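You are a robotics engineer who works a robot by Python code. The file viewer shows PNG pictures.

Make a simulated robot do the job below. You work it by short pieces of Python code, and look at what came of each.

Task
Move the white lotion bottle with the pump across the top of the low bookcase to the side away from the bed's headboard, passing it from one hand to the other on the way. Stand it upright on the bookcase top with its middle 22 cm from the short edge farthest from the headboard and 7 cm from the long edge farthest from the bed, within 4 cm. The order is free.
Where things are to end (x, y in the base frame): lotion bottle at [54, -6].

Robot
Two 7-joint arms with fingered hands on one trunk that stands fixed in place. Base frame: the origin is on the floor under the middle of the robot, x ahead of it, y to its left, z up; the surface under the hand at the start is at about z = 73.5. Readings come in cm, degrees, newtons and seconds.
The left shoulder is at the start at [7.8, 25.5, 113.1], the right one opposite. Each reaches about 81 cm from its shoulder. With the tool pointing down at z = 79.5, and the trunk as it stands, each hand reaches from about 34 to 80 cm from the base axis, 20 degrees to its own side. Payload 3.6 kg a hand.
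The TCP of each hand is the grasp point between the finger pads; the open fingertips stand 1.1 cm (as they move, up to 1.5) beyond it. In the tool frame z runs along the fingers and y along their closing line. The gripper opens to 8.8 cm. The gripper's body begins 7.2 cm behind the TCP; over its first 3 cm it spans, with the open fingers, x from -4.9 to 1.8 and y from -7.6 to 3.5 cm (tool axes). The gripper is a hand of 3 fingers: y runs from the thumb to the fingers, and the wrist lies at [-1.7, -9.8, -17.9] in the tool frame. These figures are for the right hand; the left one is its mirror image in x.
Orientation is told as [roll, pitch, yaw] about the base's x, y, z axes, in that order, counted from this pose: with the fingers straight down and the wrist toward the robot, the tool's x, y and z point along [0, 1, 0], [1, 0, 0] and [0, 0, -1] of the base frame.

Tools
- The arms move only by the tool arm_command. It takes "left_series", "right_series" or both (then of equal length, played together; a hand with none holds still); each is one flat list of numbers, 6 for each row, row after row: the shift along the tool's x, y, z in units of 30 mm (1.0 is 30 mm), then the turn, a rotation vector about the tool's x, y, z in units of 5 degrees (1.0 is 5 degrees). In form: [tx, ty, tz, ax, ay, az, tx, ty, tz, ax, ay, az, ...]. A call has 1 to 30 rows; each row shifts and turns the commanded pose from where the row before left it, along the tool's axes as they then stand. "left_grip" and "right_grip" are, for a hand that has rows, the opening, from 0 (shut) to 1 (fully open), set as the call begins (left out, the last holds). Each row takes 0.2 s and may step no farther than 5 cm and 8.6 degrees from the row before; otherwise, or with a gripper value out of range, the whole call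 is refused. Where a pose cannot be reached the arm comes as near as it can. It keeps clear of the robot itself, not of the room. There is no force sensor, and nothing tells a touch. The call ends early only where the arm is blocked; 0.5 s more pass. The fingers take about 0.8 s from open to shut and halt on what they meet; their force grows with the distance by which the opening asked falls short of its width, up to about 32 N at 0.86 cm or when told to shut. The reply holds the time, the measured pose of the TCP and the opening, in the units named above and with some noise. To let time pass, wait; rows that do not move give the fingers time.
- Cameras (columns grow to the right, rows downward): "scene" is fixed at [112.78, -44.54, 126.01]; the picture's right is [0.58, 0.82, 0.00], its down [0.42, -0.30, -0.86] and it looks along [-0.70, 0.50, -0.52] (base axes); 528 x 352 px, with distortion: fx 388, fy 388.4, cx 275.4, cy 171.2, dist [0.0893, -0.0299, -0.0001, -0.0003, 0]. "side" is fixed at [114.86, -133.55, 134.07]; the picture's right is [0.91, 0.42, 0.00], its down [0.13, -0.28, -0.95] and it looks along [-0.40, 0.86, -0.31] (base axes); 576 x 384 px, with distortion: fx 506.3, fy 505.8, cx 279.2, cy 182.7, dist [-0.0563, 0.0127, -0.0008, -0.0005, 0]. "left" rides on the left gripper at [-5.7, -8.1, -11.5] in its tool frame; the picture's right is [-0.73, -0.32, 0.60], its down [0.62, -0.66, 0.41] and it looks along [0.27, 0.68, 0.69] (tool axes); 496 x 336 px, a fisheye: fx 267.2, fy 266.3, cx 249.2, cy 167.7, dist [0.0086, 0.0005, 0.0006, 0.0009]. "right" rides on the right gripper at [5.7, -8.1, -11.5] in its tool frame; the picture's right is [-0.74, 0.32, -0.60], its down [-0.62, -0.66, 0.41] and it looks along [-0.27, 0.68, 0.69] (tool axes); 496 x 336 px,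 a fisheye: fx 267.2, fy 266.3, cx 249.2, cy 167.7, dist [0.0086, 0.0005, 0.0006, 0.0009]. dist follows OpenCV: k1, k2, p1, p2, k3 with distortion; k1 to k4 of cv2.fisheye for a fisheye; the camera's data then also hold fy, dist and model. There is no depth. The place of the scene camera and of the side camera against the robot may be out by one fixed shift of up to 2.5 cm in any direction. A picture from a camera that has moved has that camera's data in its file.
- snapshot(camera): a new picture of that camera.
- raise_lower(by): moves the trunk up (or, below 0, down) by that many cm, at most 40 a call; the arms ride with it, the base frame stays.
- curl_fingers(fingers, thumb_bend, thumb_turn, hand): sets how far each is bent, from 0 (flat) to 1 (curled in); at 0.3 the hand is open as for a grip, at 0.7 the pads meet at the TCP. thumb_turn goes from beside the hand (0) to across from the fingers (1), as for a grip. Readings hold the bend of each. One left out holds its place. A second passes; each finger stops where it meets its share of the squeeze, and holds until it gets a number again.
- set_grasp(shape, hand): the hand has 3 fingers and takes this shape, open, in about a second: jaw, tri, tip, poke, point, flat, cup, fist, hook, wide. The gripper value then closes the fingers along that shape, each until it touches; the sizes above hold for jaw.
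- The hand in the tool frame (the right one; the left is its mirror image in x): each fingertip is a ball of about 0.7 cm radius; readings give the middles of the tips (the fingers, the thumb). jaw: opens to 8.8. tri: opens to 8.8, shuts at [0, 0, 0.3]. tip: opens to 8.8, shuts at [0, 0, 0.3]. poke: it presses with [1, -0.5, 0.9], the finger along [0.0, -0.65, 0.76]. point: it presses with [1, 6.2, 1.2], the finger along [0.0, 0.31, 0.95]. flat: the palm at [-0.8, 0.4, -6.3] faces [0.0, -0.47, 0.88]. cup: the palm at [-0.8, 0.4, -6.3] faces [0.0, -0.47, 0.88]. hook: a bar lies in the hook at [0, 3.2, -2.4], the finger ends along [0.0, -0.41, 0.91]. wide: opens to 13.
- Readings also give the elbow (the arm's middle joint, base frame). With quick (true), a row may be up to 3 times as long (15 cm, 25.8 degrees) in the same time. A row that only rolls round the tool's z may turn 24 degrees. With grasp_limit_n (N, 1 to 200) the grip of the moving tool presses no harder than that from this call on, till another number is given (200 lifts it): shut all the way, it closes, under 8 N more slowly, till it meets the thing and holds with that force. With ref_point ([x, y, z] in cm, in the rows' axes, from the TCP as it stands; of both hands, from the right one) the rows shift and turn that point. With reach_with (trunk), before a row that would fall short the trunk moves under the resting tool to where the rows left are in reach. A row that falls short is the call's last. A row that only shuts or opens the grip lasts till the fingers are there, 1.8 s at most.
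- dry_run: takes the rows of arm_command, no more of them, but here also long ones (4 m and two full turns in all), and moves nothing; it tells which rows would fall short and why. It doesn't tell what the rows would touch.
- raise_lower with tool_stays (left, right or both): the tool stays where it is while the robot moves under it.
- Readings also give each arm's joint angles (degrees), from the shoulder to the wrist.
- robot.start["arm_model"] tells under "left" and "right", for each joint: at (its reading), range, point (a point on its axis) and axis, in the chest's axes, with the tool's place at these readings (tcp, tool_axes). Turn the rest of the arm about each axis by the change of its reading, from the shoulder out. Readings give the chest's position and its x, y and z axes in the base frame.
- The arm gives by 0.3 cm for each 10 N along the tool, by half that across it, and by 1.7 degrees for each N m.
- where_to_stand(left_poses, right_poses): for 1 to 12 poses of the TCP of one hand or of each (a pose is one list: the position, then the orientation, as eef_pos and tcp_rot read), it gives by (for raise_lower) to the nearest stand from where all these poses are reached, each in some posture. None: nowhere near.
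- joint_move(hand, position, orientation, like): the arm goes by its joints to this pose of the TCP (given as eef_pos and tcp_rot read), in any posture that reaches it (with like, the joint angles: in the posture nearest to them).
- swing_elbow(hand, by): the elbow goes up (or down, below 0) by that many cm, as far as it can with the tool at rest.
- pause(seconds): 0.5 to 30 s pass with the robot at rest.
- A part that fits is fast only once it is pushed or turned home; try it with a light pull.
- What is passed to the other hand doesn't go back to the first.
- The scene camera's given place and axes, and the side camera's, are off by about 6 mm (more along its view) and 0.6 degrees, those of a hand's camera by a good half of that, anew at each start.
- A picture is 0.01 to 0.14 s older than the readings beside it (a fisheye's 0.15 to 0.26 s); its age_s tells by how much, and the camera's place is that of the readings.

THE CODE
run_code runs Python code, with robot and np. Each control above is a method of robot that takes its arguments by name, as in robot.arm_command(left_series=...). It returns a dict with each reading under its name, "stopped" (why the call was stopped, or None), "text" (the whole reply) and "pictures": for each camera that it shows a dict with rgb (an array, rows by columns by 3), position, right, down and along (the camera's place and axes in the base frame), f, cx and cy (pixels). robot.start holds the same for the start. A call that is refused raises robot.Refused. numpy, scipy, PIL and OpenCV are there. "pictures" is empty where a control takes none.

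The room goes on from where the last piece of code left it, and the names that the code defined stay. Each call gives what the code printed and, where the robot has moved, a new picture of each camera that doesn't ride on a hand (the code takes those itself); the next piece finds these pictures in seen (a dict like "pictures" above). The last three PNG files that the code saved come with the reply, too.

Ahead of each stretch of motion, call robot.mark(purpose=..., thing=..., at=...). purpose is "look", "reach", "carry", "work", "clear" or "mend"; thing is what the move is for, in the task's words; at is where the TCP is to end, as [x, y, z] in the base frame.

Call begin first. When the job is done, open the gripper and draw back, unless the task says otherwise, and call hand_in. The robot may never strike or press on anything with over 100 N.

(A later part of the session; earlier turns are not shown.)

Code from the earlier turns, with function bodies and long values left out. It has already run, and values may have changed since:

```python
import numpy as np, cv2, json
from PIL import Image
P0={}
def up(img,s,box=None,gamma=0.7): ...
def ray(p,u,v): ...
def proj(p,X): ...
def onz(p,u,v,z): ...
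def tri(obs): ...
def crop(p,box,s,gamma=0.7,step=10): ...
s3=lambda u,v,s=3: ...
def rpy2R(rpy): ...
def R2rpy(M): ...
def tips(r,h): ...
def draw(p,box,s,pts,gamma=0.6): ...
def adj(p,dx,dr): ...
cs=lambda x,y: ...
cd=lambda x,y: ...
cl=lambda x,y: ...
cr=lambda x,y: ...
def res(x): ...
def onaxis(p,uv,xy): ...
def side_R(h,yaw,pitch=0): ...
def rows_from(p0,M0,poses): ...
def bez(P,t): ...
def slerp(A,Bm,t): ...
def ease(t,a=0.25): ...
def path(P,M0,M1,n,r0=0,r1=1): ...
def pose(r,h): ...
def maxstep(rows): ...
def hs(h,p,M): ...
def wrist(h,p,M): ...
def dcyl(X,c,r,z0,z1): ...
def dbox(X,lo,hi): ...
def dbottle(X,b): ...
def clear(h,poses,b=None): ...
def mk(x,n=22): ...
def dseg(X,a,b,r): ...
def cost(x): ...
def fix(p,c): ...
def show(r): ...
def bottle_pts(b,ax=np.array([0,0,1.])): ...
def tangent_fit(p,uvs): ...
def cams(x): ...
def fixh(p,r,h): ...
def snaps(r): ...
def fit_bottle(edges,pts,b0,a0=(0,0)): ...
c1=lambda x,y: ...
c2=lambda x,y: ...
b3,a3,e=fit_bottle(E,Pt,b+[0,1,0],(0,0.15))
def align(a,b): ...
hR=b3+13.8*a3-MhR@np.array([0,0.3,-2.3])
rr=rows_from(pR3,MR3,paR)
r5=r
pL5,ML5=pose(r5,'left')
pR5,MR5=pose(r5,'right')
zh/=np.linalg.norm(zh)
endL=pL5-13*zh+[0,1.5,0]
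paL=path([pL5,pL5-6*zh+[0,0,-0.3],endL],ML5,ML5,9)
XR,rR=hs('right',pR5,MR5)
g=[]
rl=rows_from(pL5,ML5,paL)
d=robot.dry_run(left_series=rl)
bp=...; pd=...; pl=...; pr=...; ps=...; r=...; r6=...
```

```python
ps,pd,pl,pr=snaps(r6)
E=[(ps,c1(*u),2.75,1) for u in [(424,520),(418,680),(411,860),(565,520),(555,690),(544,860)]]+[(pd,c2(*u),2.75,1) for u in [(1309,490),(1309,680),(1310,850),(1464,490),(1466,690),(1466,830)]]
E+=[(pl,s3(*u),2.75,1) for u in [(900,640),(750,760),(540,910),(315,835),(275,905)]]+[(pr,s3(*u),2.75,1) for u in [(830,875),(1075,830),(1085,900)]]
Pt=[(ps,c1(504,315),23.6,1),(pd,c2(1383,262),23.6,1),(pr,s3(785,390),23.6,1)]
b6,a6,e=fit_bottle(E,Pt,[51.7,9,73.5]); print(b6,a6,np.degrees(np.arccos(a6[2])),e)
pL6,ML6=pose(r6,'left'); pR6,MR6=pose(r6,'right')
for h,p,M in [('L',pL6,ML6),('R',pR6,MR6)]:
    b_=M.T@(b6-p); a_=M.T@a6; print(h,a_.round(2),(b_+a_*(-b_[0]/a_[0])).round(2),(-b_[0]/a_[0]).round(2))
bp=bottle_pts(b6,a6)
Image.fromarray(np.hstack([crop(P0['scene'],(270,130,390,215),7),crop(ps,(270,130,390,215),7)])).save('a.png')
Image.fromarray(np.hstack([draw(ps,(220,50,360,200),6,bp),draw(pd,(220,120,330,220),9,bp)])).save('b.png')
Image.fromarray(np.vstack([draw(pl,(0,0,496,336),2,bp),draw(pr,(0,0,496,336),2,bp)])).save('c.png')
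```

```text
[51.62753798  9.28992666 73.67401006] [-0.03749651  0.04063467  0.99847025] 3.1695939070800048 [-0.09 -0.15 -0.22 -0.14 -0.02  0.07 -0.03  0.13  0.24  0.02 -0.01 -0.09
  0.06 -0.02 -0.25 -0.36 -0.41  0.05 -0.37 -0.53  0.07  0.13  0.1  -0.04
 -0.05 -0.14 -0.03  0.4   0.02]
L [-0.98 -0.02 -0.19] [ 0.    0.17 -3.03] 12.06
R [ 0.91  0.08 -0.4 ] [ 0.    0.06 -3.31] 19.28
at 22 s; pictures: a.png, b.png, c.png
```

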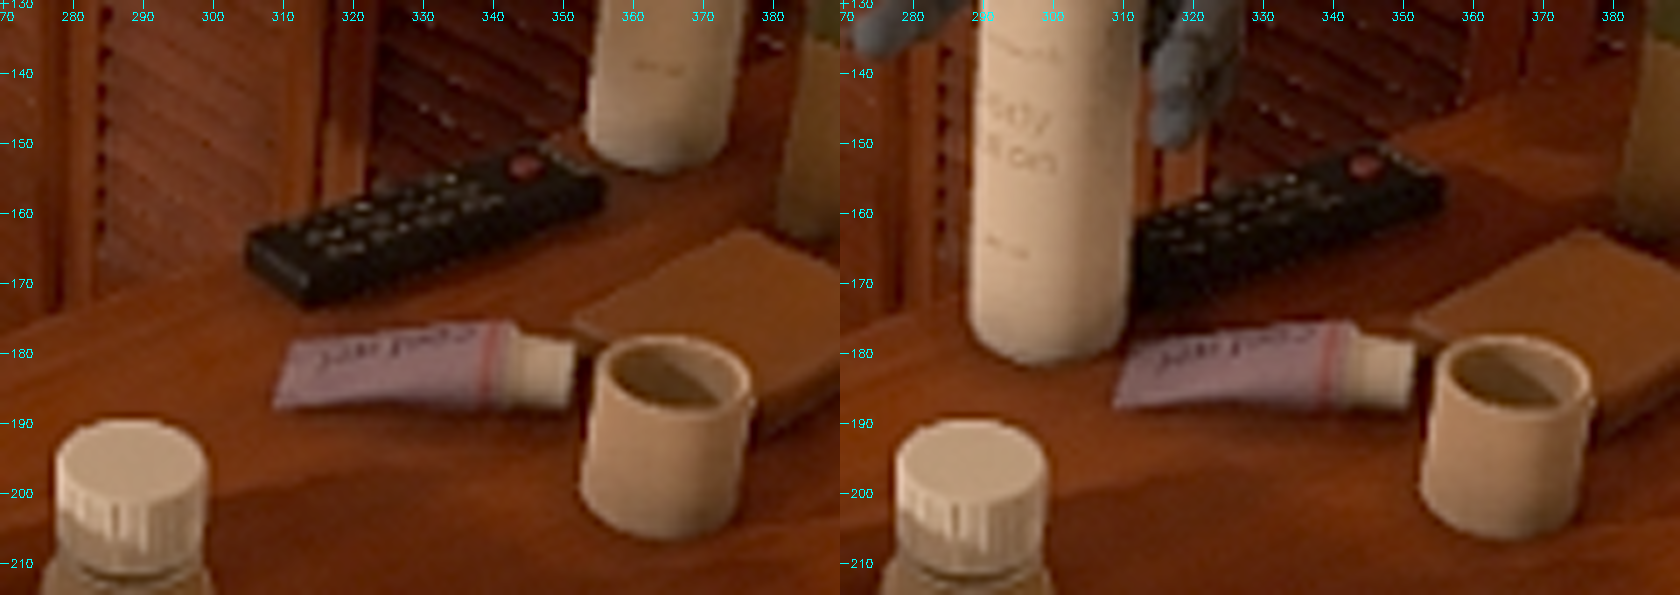

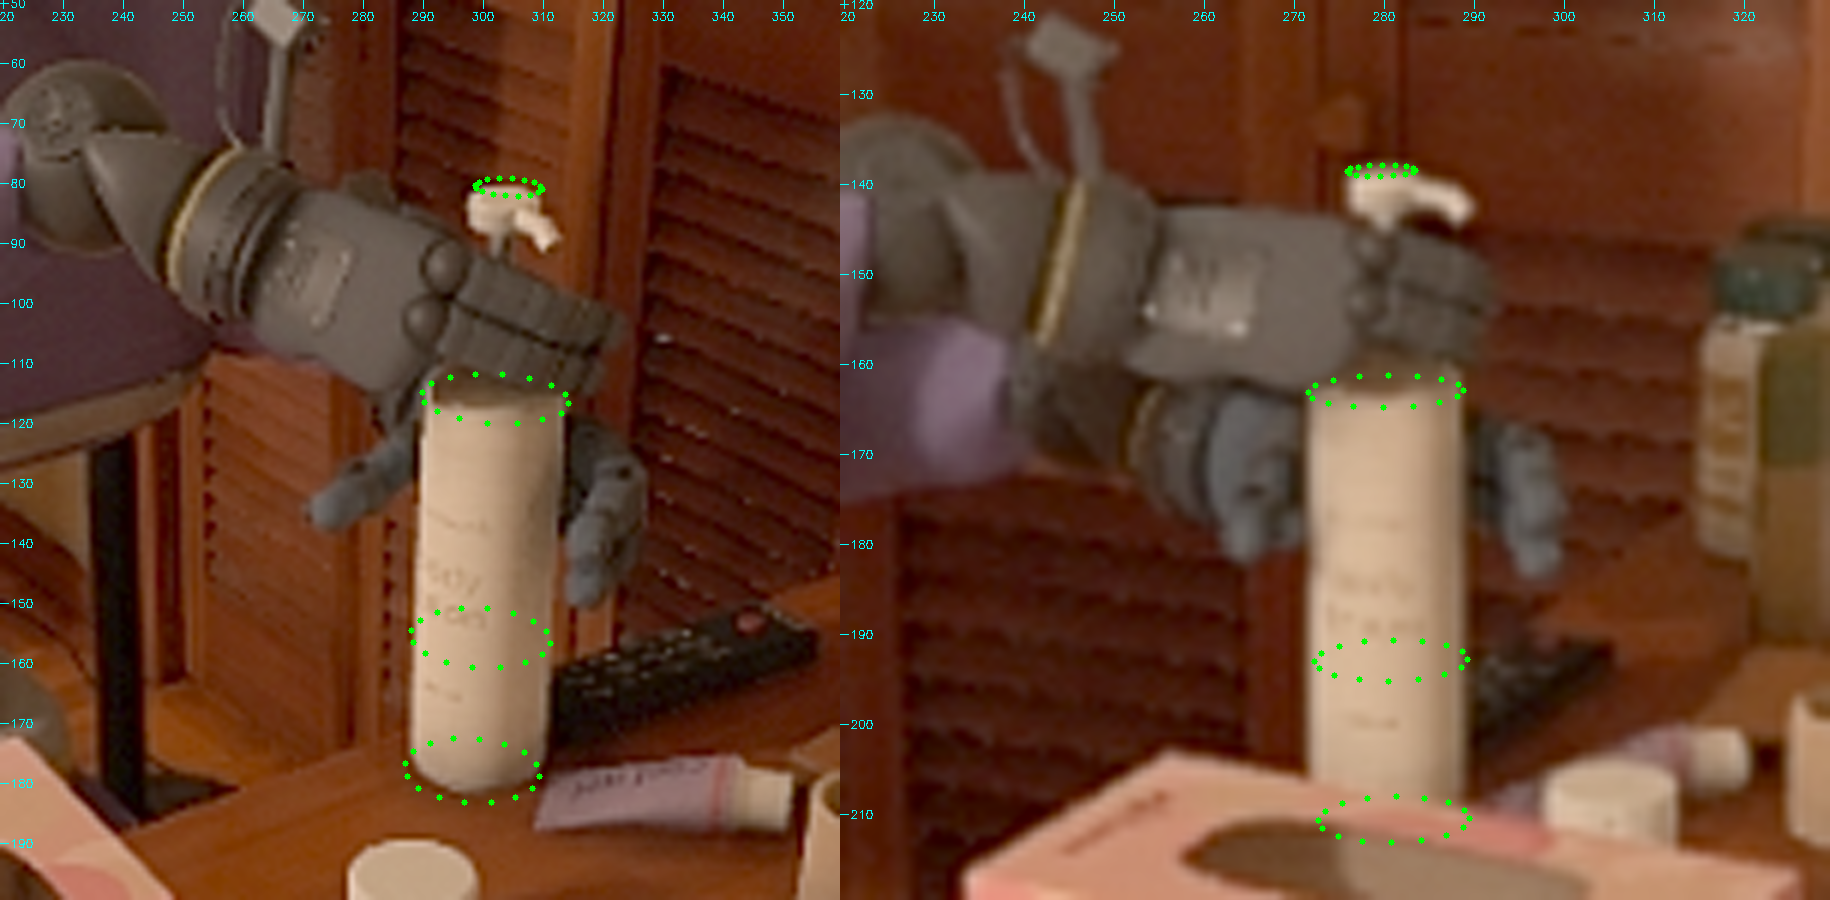

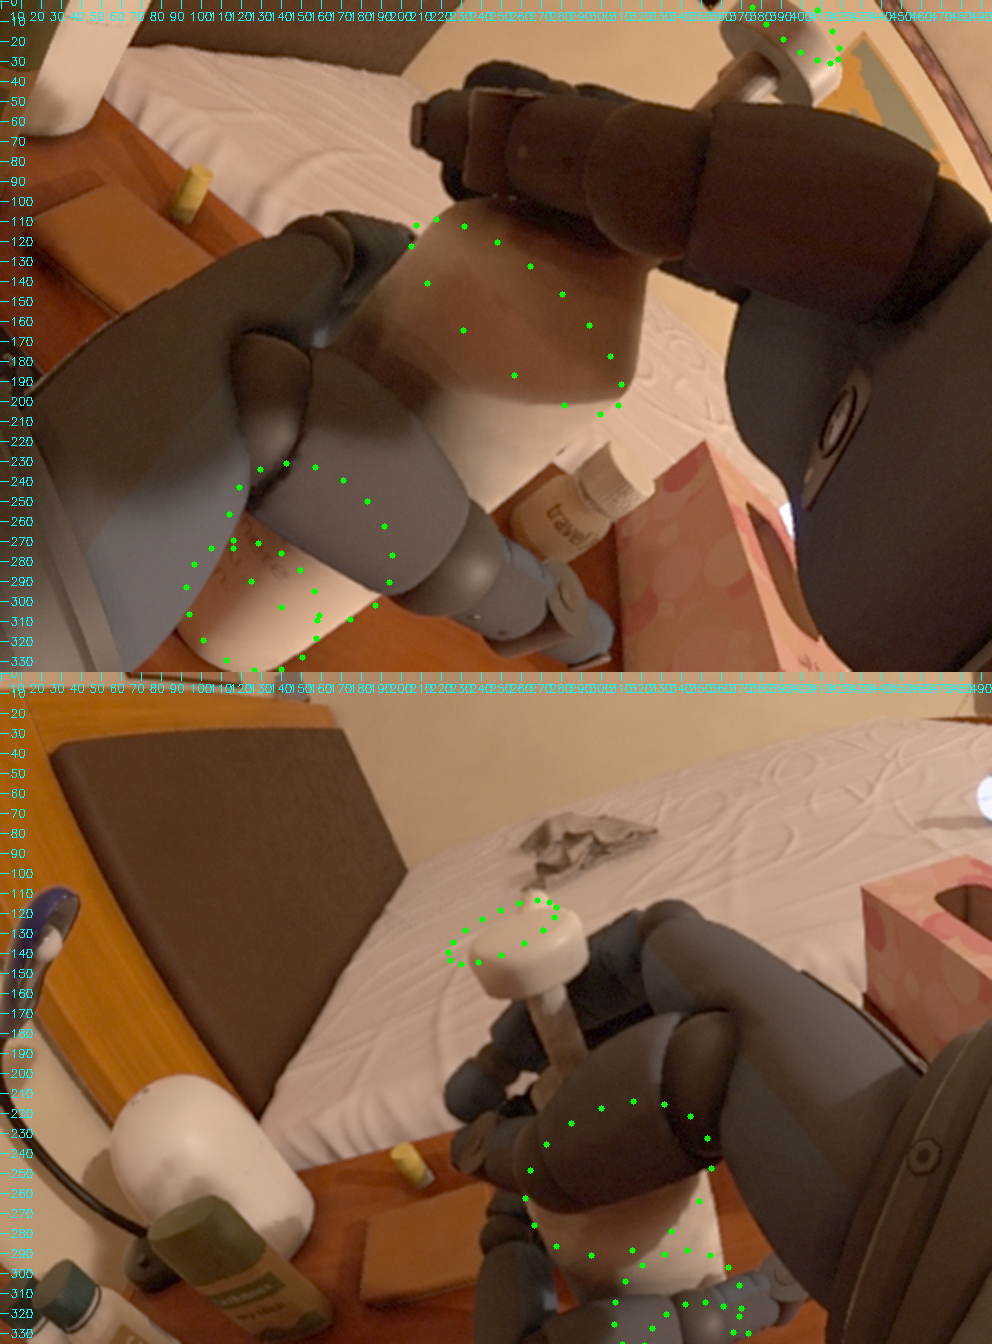

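```python
B2=np.array([51.6,9.3,73.5]); UP=np.array([0,0,1.])
MgL2=side_R('left',-59.7,10); gL2=B2+11.0*UP-MgL2@np.array([0,0.25,-2.7])
H2=np.array([51.8,7.5,79.5]); hL2=gL2+(H2-B2)
MhR2=side_R('right',62,11); hR2=H2+4.2*UP-MhR2@np.array([0,0.3,-2.7]); preR2=hR2-10.5*MhR2[:,2]
zh=MR6[:,2].copy(); zh[2]=0; zh/=np.linalg.norm(zh)
paR=[(pR6,MR6)]*4+path([pR6,pR6-10*zh+[0,0,1],preR2+[-0.3,-0.5,6],preR2],MR6,MhR2,14,0.3,1)
paL=[(pL6,ML6)]*4+path([pL6,gL2],ML6,MgL2,6); paL+=[paL[-1]]*(len(paR)-len(paL))
def gaps(a,b,bb,ax=UP):
    XL,rL=hs('left',*a);XR,rR=hs('right',*b); Dm=np.linalg.norm(XL[:,None]-XR,axis=2)-rL[:,None]-rR
    db=lambda X:np.minimum(dseg(X,bb+2*ax,bb+15*ax,2.75),dseg(X,bb,bb+23*ax,1.3))
    return float(Dm.min().round(1)),[int(i) for i in np.unravel_index(Dm.argmin(),Dm.shape)],float((db(XL)-rL).min().round(1)),float((db(XR)-rR).min().round(1))
for a,b in list(zip(paL,paR))[3:]: print(b[0].round(1),gaps(a,b,B2))
print('lift',[gaps((gL2+t*(hL2-gL2),MgL2),(preR2,MhR2),B2+t*(H2-B2)) for t in (0,.5,1)])
print('in',[gaps((hL2,MgL2),(hR2-s*MhR2[:,2],MhR2),H2) for s in (8,6,4,2,0)])
print(gL2,hL2,hR2,preR2,clear('right',paR+[(hR2,MhR2)]))
G=np.array([54.0,-5.0,73.5])
for yaw in (0,10,15,20,30):
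    Ms=side_R('right',yaw,11); s_=G+4.6*UP-Ms@np.array([0,0.3,-2.7])
    print(yaw,clear('right',[(s_-s*Ms[:,2],Ms) for s in range(11)]))
Ms=side_R('right',12,11); s_=G+4.6*UP-Ms@np.array([0,0.3,-2.7])
print(robot.dry_run(left_series=rows_from(pL6,ML6,paL+[(hL2,MgL2)]*4+[(hL2-12*MgL2[:,2],MgL2)]),right_series=rows_from(pR6,MR6,paR+[(hR2,MhR2),(s_+3*UP,Ms),(s_,Ms),(s_-7*Ms[:,2],Ms),(s_-11*Ms[:,2]+4*UP,Ms)]))['text'])
```

```text
[52.2 12.8 91.5] (1.5, [14, 10], 0.5, 0.5)
[52.  12.4 91.6] (1.6, [14, 10], 0.5, 0.7)
[51.5 11.4 91.7] (2.2, [14, 10], 0.5, 1.5)
[50.7  9.7 91.8] (2.3, [18, 11], 0.5, 1.5)
[49.9  7.8 91.8] (2.1, [18, 10], 0.4, 2.0)
[49.2  6.  91.7] (2.3, [18, 10], 0.4, 2.9)
[48.7  4.5 91.4] (3.1, [18, 10], 0.4, 4.0)
[48.3  3.3 91. ] (4.0, [18, 10], 0.4, 4.9)
[48.   2.3 90.3] (4.8, [18, 10], 0.4, 5.5)
[47.9  1.6 89.5] (4.8, [11, 10], 0.4, 6.0)
[47.8  1.1 88.4] (4.4, [11, 10], 0.4, 6.4)
[47.9  0.9 87.2] (3.8, [11, 10], 0.4, 6.6)
[47.9  0.8 86.1] (3.4, [11, 10], 0.4, 6.6)
[47.9  0.9 85.4] (3.1, [11, 10], 0.4, 6.5)
[47.9  0.9 85.2] (3.1, [11, 10], 0.4, 6.5)
lift [(3.1, [11, 10], 0.4, 6.5), (3.2, [11, 10], 0.4, 5.9), (4.9, [10, 0], 0.4, 5.0)]
in [(4.4, [11, 11], 0.4, 3.1), (3.5, [10, 13], 0.4, 1.9), (2.8, [10, 13], 0.4, 1.2), (2.4, [10, 14], 0.4, 1.1), (2.3, [10, 14], 0.4, 0.4)]
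[52.72568044  6.87811579 84.03114992] [52.92568044  5.07811579 90.03114992] [52.77940005  9.98099994 83.18481571] [47.94051655  0.88038367 85.18831016] {'case': 7.1, 'remote': 7.1, 'tissue': 6.4, 'pill': 9.8, 'trunk': 6.1}
0 {'case': 1.5, 'remote': 9.6, 'tissue': 1.2, 'pill': 6.3, 'trunk': 4.1}
10 {'case': 1.5, 'tissue': 0.9, 'pill': 5.4, 'trunk': 2.8}
15 {'case': 1.5, 'tissue': 0.7, 'pill': 4.9, 'trunk': 2.4}
20 {'case': 1.5, 'remote': 11.8, 'tissue': 0.4, 'pill': 4.4, 'trunk': 2.2}
30 {'case': 1.5, 'remote': 11.7, 'tissue': -0.3, 'pill': 3.6, 'trunk': 2.4}
right hand would fall short: row 21 (row 21: the arm would meet the robot's body; short by 0.7 cm and 0.0 degrees; another posture of the arm reaches the last pose; with reach_with the robot looks for a place from which the rows are in reach)
left fingertips at the last pose, as now bent (base frame): [[51.6, 17.3, 93.0], [51.4, 17.6, 91.1], [42.5, 12.6, 92.1]]
right fingertips at the last pose, as now bent (base frame): [[46.8, -6.7, 84.6], [46.4, -6.8, 82.6], [46.3, -5.9, 83.6]]
at 22 s; pictures: scene, side
```

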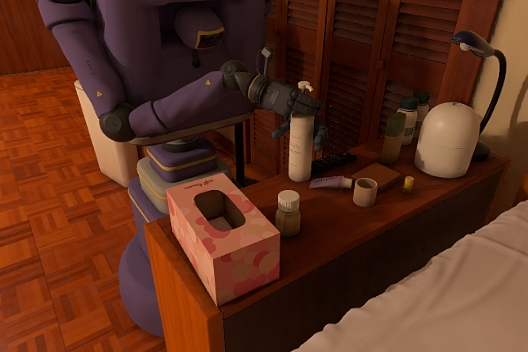

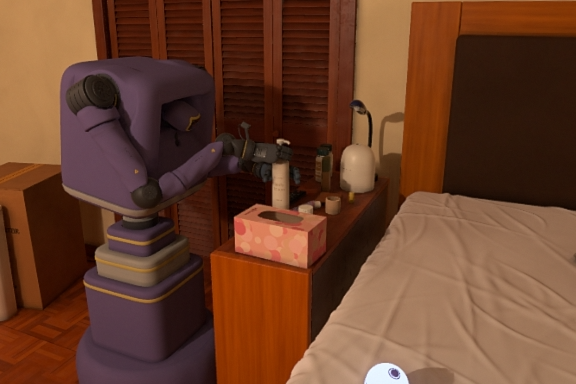

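```python
G=np.array([54.0,-4.8,73.5])
for yaw in (20,25,30,40,50,60):
    Ms=side_R('right',yaw,11); s_=G+4.8*UP-Ms@np.array([0,0.3,-2.7])
    ret=path([s_,s_-2.5*Ms[:,2]+3*UP,s_-4*Ms[:,2]+9*UP,s_-11*Ms[:,2]+9*UP],Ms,Ms,6)
    t=robot.dry_run(right_series=rows_from(pR6,MR6,paR[4::2]+[(preR2,MhR2),(hR2,MhR2),(s_+3*UP,Ms),(s_,Ms)]+ret))['text'].split('\n')[0]
    print(yaw,clear('right',[(s_,Ms)]),clear('right',ret,G),t[:170])
```

```text
20 {'case': 1.7, 'remote': 11.7, 'tissue': 1.2, 'pill': 4.3, 'trunk': 11.4} {'case': 2.5, 'remote': 12.0, 'tissue': 0.6, 'pill': 4.8, 'trunk': 1.3, 'bottle': 0.6} every row is in reach
25 {'case': 1.7, 'remote': 11.6, 'tissue': 1.2, 'pill': 3.9, 'trunk': 11.1} {'case': 2.5, 'remote': 12.0, 'tissue': 0.4, 'pill': 4.4, 'trunk': 1.3, 'bottle': 0.6} every row is in reach
30 {'case': 1.7, 'remote': 11.6, 'tissue': 1.3, 'pill': 3.5, 'trunk': 10.9} {'case': 2.5, 'remote': 12.0, 'tissue': 0.2, 'pill': 4.0, 'trunk': 1.6, 'bottle': 0.6} every row is in reach
40 {'case': 1.7, 'remote': 11.7, 'tissue': 1.3, 'pill': 2.8, 'trunk': 11.0} {'case': 2.5, 'tissue': -0.6, 'pill': 3.3, 'trunk': 2.8, 'bottle': 0.6} every row is in reach
50 {'case': 1.7, 'tissue': 0.7, 'pill': 2.4, 'trunk': 11.7} {'case': 2.5, 'tissue': -0.6, 'pill': 2.8, 'trunk': 4.7, 'bottle': 0.6} every row is in reach
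60 {'case': 1.6, 'tissue': -0.1, 'pill': 2.4} {'case': 2.4, 'tissue': -0.6, 'pill': 2.6, 'trunk': 7.6, 'bottle': 0.6} every row is in reach
at 22 s; pictures: scene, side
```

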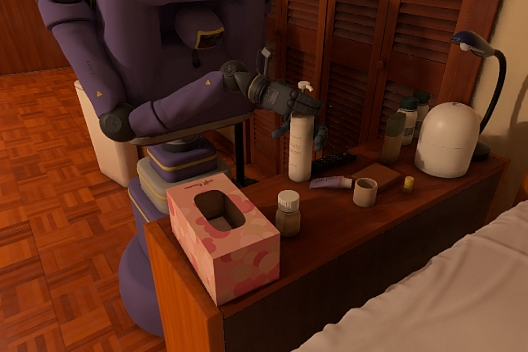

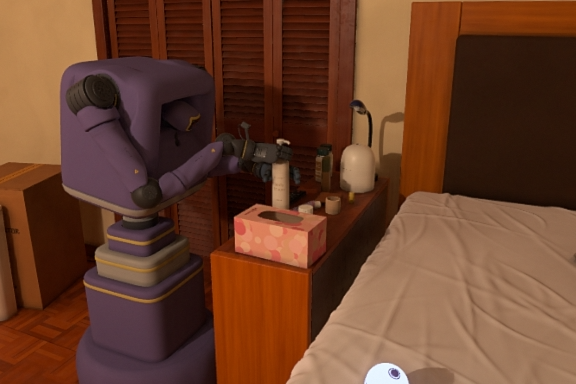

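```python
robot.mark(purpose='mend',thing='white lotion bottle with the pump, slipped at the pass',at=[float(v) for v in preR2.round(1)])
r=robot.arm_command(left_series=rows_from(pL6,ML6,paL),right_series=rows_from(pR6,MR6,paR),right_grip=1.0,grasp_limit_n=200); show(r); r7=r
ps,pd,pl,pr=snaps(r)
bp=bottle_pts(B2)
Image.fromarray(np.hstack([draw(ps,(220,50,360,200),6,bp),draw(pd,(220,120,330,220),9,bp)])).save('b.png')
Image.fromarray(draw(pl,(0,0,496,336),3,bp)).save('a.png')
Image.fromarray(draw(pr,(0,0,496,336),3,bp)).save('c.png')
```

```text
stopped None
time_s: 30.6
left_eef_pos: [52.66, 6.79, 84.02]
left_tcp_rot: [-80.3, -0.2, 30.2]
left_gripper_width: 8.14
left_shape: jaw
left_bend: [0.3, 0.36, 0.97]
left_fingertips: [[-0.95, 5.14, 0.27], [1.01, 5.14, 0.42], [-0.02, -5.1, 0.1]]
left_joint angles: [2.0, -1.7, -13.8, 109.1, 22.0, -22.6, 59.1]
left_elbow: [7.28, 23.63, 81.9]
right_eef_pos: [48.09, 0.72, 85.15]
right_tcp_rot: [79.0, 0.0, -27.7]
right_gripper_width: 8.11
right_shape: jaw
right_bend: [0.3, 0.36, 0.98]
right_fingertips: [[0.99, 5.06, 0.27], [-1.02, 5.09, 0.23], [0.0, -5.15, 0.13]]
right_joint angles: [10.9, 14.1, -43.6, 113.2, -33.0, -32.2, 127.3]
right_elbow: [11.03, -31.02, 82.41]
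left joints allow a turn about the tool's z of: [300.0, 0.0]
right joints allow a turn about the tool's z of: [100.0, -30.0]
trunk travel left (down, up): [-27.5, 48.2]
chest position: [6.11, -0.04, 113.33]
chest axes: [[0.9882, 0.0, -0.1529], [0.0, 1.0, 0.0], [0.1529, 0.0, 0.9882]]
at 31 s; pictures: scene, side, b.png, a.png, c.png
```

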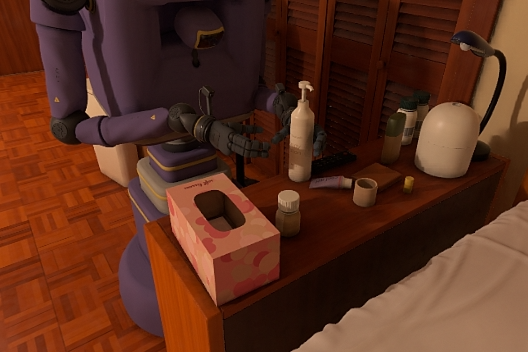

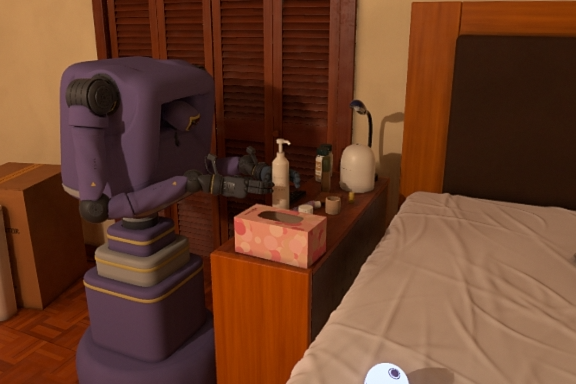

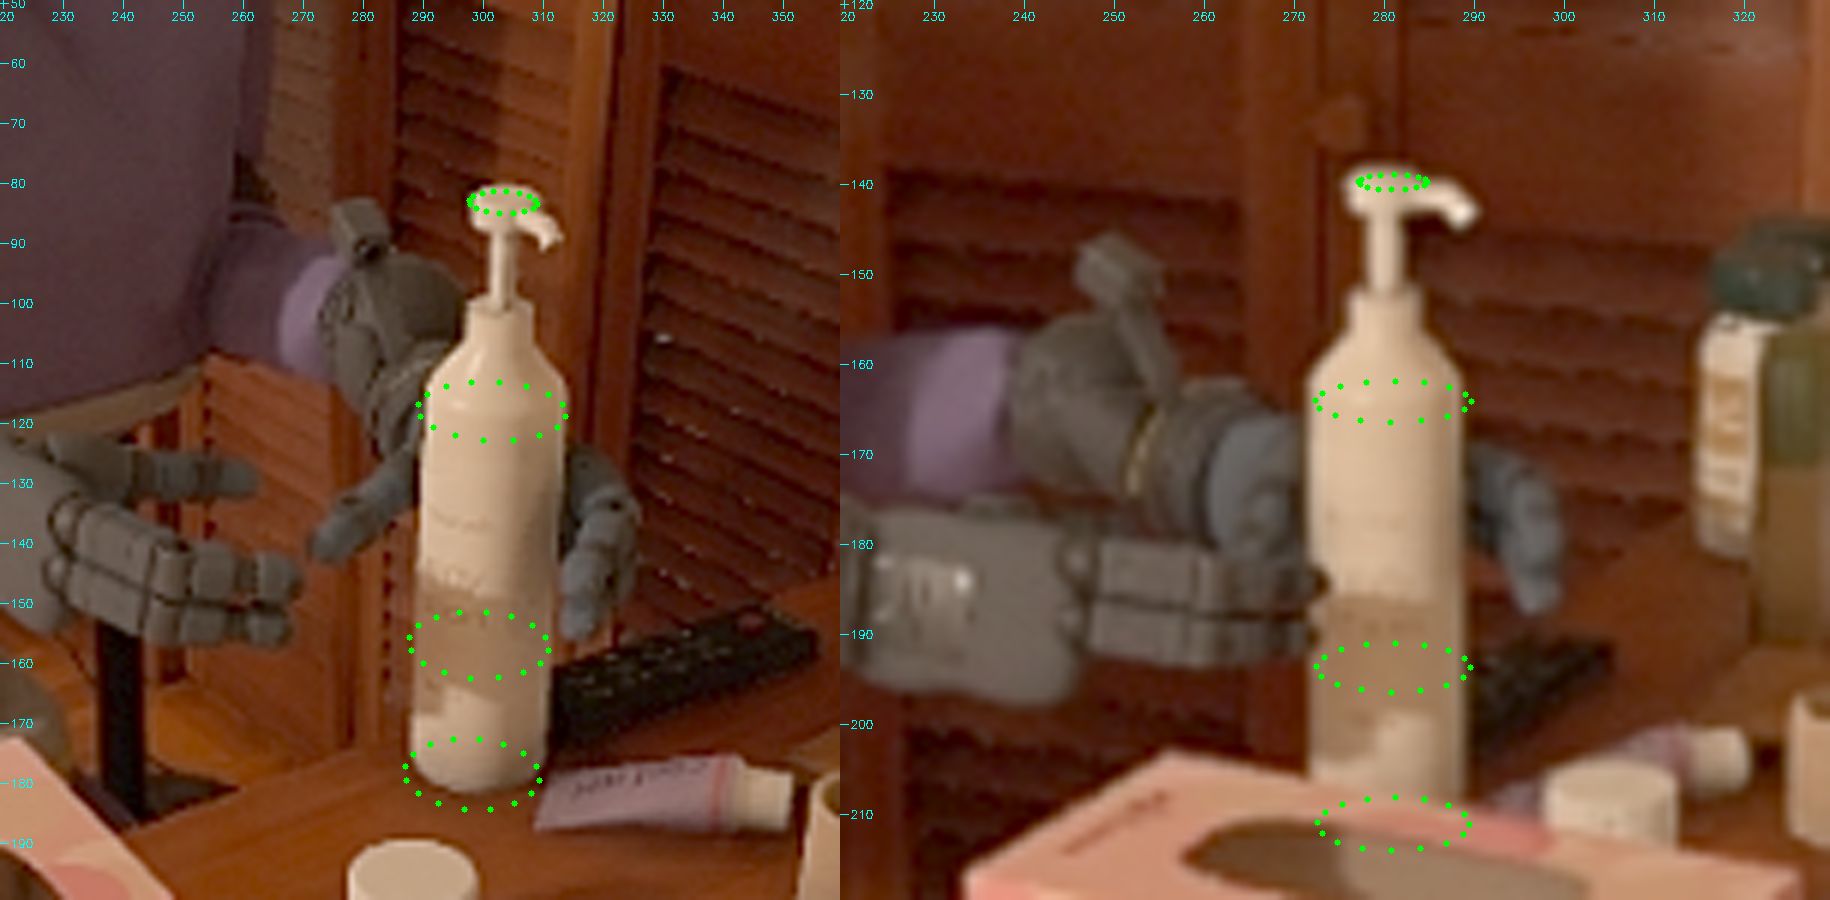

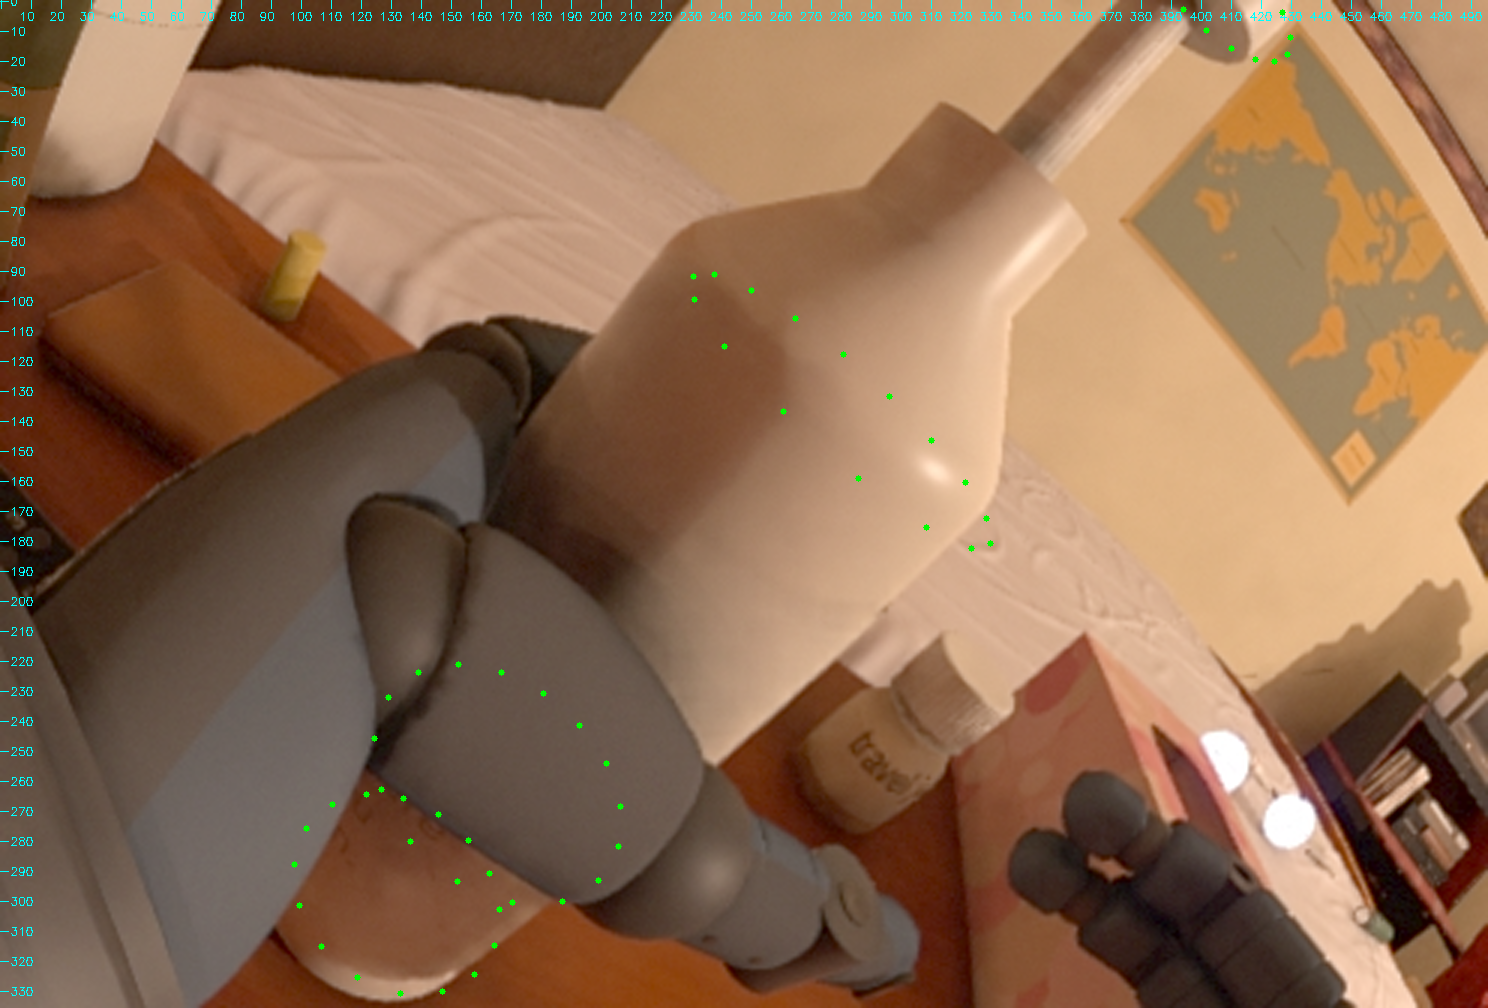

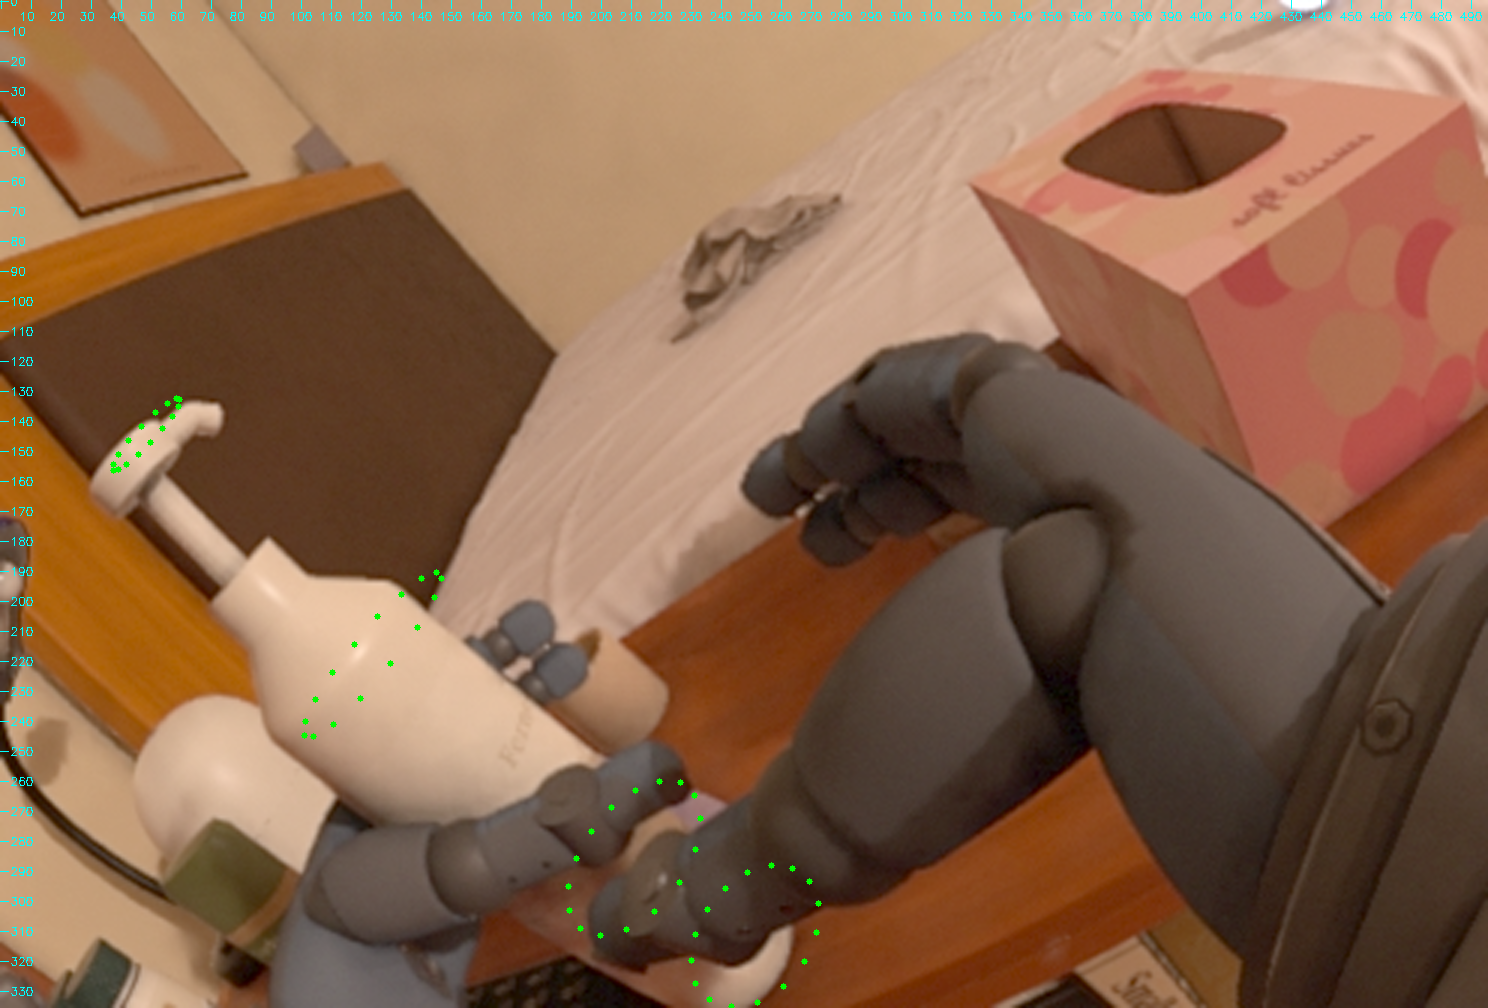

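```python
c1=lambda x,y:(220+(x+.5)/6-.5,50+(y+.5)/6-.5)
c2=lambda x,y:(220+(x-840+.5)/9-.5,120+(y+.5)/9-.5)
E=[(ps,c1(*u),2.75,1) for u in [(423,400),(417,570),(411,740),(568,400),(558,570),(546,740)]]+[(pd,c2(*u),2.75,1) for u in [(1307,390),(1308,520),(1310,740),(1464,390),(1466,600),(1466,740)]]
E+=[(pl,s3(*u),2.75,1) for u in [(650,275),(590,335),(940,555),(800,688),(530,912)]]+[(pr,s3(*u),2.75,1) for u in [(440,622),(590,742),(285,755),(335,797)]]
Pt=[(ps,c1(503,195),23.8,1),(pd,c2(1384,176),23.8,1),(pr,s3(128,458),23.8,1),(ps,c1(500,305),19.6,1),(pd,c2(1385,290),19.6,1),(pr,s3(240,570),19.6,1),(pl,s3(1014,165),19.6,1)]
b7,a7,e=fit_bottle(E,Pt,B2); print(b7,a7,np.degrees(np.arccos(a7[2])),e)
pL7,ML7=pose(r7,'left')
b_=ML7.T@(b7-pL7); a_=ML7.T@a7; print(a_.round(2),(b_+a_*(-b_[0]/a_[0])).round(2),(-b_[0]/a_[0]).round(2))
robot.mark(purpose='mend',thing='white lotion bottle with the pump, gripped anew',at=[float(v) for v in pL7.round(1)])
r=robot.arm_command(left_series=[0.]*6,left_grip=0.0,grasp_limit_n=200); show(r); r8=r
ps,pd,pl,pr=snaps(r)
bp=bottle_pts(b7,a7)
Image.fromarray(np.hstack([draw(ps,(220,50,360,200),6,bp),draw(pd,(220,120,330,220),9,bp)])).save('b.png')
Image.fromarray(np.vstack([draw(pl,(0,0,496,336),2,bp),draw(pr,(0,0,496,336),2,bp)])).save('c.png')
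```

```text
[51.1090402  10.00137648 73.57835395] [-0.00137798 -0.00828285  0.99996475] 0.48110065718260736 [-0.07 -0.04  0.   -0.02  0.03 -0.01  0.05  0.07  0.1   0.    0.07  0.06
 -0.15 -0.   -0.06 -0.01  0.02 -0.15  0.03 -0.06  0.    0.02  0.06  0.07
  0.02  0.02  0.02 -0.02 -0.02  0.16 -0.01 -0.03 -0.03  0.03 -0.01 -0.07
 -0.05  0.05 -0.07 -0.   -0.06 -0.07]
[-0.99 -0.   -0.16] [ 0.    0.22 -3.53] 11.04
stopped None
time_s: 34.1
left_eef_pos: [52.67, 6.79, 84.04]
left_tcp_rot: [-80.3, -0.1, 30.2]
left_gripper_width: 3.52
left_shape: jaw
left_bend: [0.61, 0.46, 0.99]
left_fingertips: [[-1.01, 1.67, 0.4], [1.04, 1.66, 0.4], [-0.03, -3.54, 0.3]]
left_joint angles: [2.0, -1.7, -13.8, 109.1, 22.0, -22.6, 59.1]
left_elbow: [7.28, 23.63, 81.9]
right_eef_pos: [48.08, 0.73, 85.17]
right_tcp_rot: [79.0, 0.0, -27.7]
right_gripper_width: 8.11
right_shape: jaw
right_bend: [0.3, 0.36, 0.98]
right_fingertips: [[0.99, 5.06, 0.27], [-1.02, 5.09, 0.23], [0.0, -5.15, 0.13]]
right_joint angles: [10.9, 14.1, -43.6, 113.2, -33.0, -32.3, 127.2]
right_elbow: [11.03, -31.02, 82.41]
left joints allow a turn about the tool's z of: [300.0, 0.0]
trunk travel left (down, up): [-27.5, 48.2]
chest position: [6.11, -0.04, 113.33]
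chest axes: [[0.9882, 0.0, -0.1529], [0.0, 1.0, 0.0], [0.1529, 0.0, 0.9882]]
at 35 s; pictures: scene, side, b.png, c.png
```

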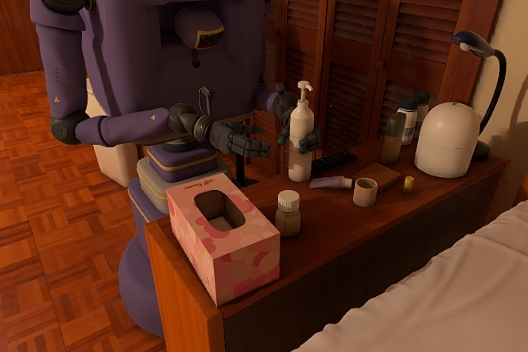

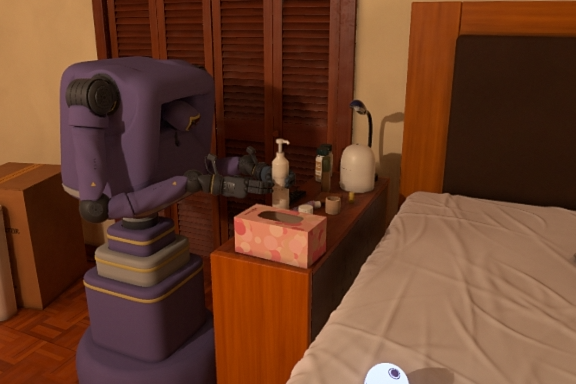

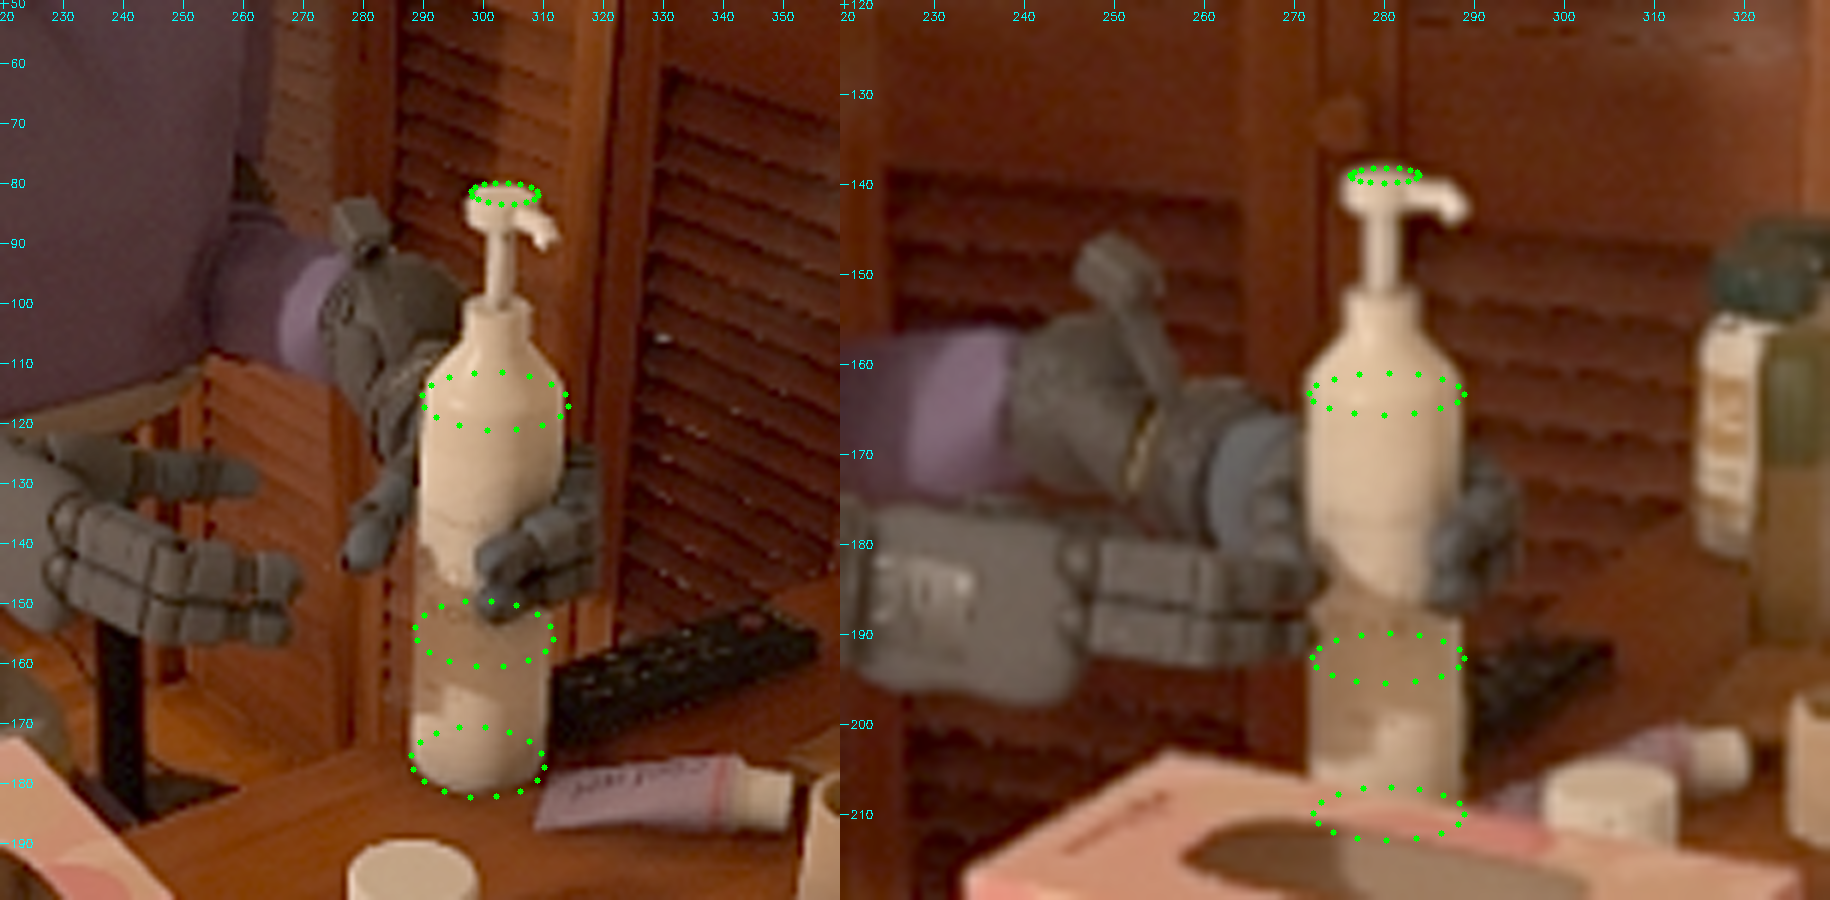

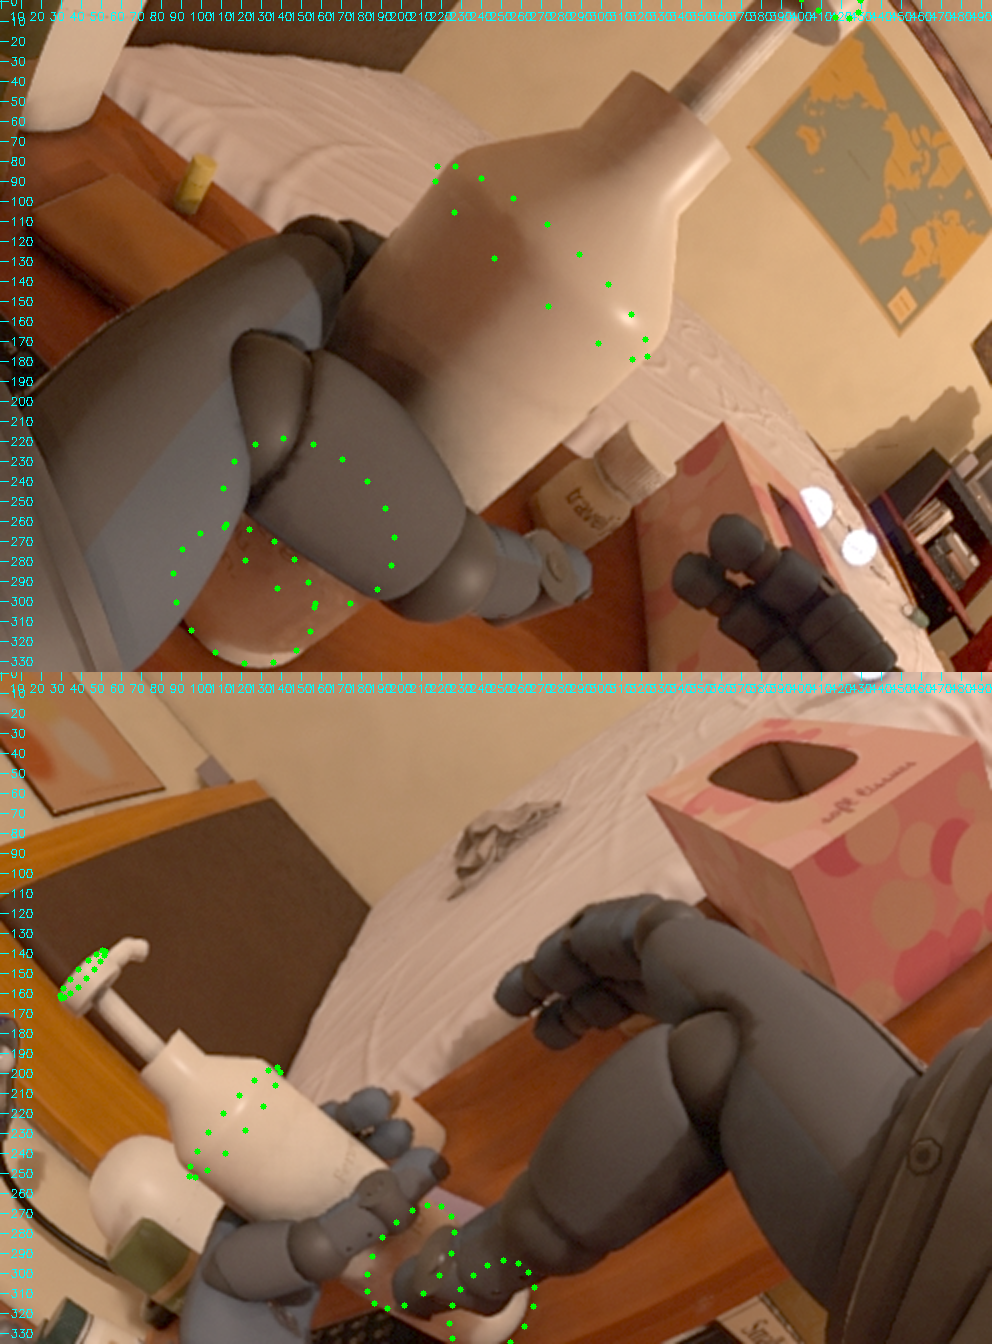

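```python
pL8,ML8=pose(r8,'left'); bt8=ML8.T@(b7-pL8); at8=ML8.T@a7
hL2=pL8+[0.6,-2.0,6.2]
paL=path([pL8,pL8+[0,0,4.5],hL2],ML8,ML8,8)
robot.mark(purpose='carry',thing='white lotion bottle with the pump, to the other hand',at=[float(v) for v in hL2.round(1)])
r=robot.arm_command(left_series=rows_from(pL8,ML8,paL)); show(r); r9=r
ps,pd,pl,pr=snaps(r)
p,M=pose(r,'left'); b9=p+M@bt8; a9=M@at8; print(b9,a9)
bp=bottle_pts(b9,a9)
c1=lambda x,y:(220+(x+.5)/6-.5,30+(y+.5)/6-.5)
c2=lambda x,y:(220+(x-840+.5)/9-.5,110+(y+.5)/9-.5)
Image.fromarray(np.hstack([draw(ps,(220,30,360,180),6,bp),draw(pd,(220,110,330,210),9,bp)])).save('b.png')
Image.fromarray(draw(pl,(0,0,496,336),3,bp)).save('a.png')
Image.fromarray(draw(pr,(0,0,496,336),3,bp)).save('c.png')
```

```text
stopped None
time_s: 37.0
left_eef_pos: [53.23, 4.7, 90.08]
left_tcp_rot: [-79.9, -0.2, 30.3]
left_gripper_width: 1.92
left_shape: jaw
left_bend: [0.71, 0.61, 1.0]
left_fingertips: [[-0.97, 0.74, 0.01], [1.08, 0.7, -0.01], [-0.08, -1.93, -0.01]]
left_joint angles: [7.1, -1.4, -18.9, 116.9, 5.6, -33.7, 76.8]
left_elbow: [9.72, 23.81, 81.91]
right_eef_pos: [48.07, 0.71, 85.2]
right_tcp_rot: [79.0, 0.1, -27.7]
right_gripper_width: 8.11
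right_shape: jaw
right_bend: [0.3, 0.36, 0.98]
right_fingertips: [[0.99, 5.06, 0.27], [-1.02, 5.09, 0.23], [0.0, -5.15, 0.13]]
right_joint angles: [10.9, 14.2, -43.6, 113.5, -32.9, -32.5, 127.1]
right_elbow: [11.05, -31.26, 82.6]
left joints allow a turn about the tool's z of: [310.0, 0.0]
trunk travel left (down, up): [-27.5, 48.2]
chest position: [6.17, -0.04, 113.29]
chest axes: [[0.9881, 0.0, -0.1537], [0.0, 1.0, 0.0], [0.1537, 0.0, 0.9881]]
[51.64232016  7.98080124 79.64394766] [ 6.51898607e-04 -1.51929385e-02  9.99884368e-01]
at 38 s; pictures: scene, side, b.png, a.png, c.png
```

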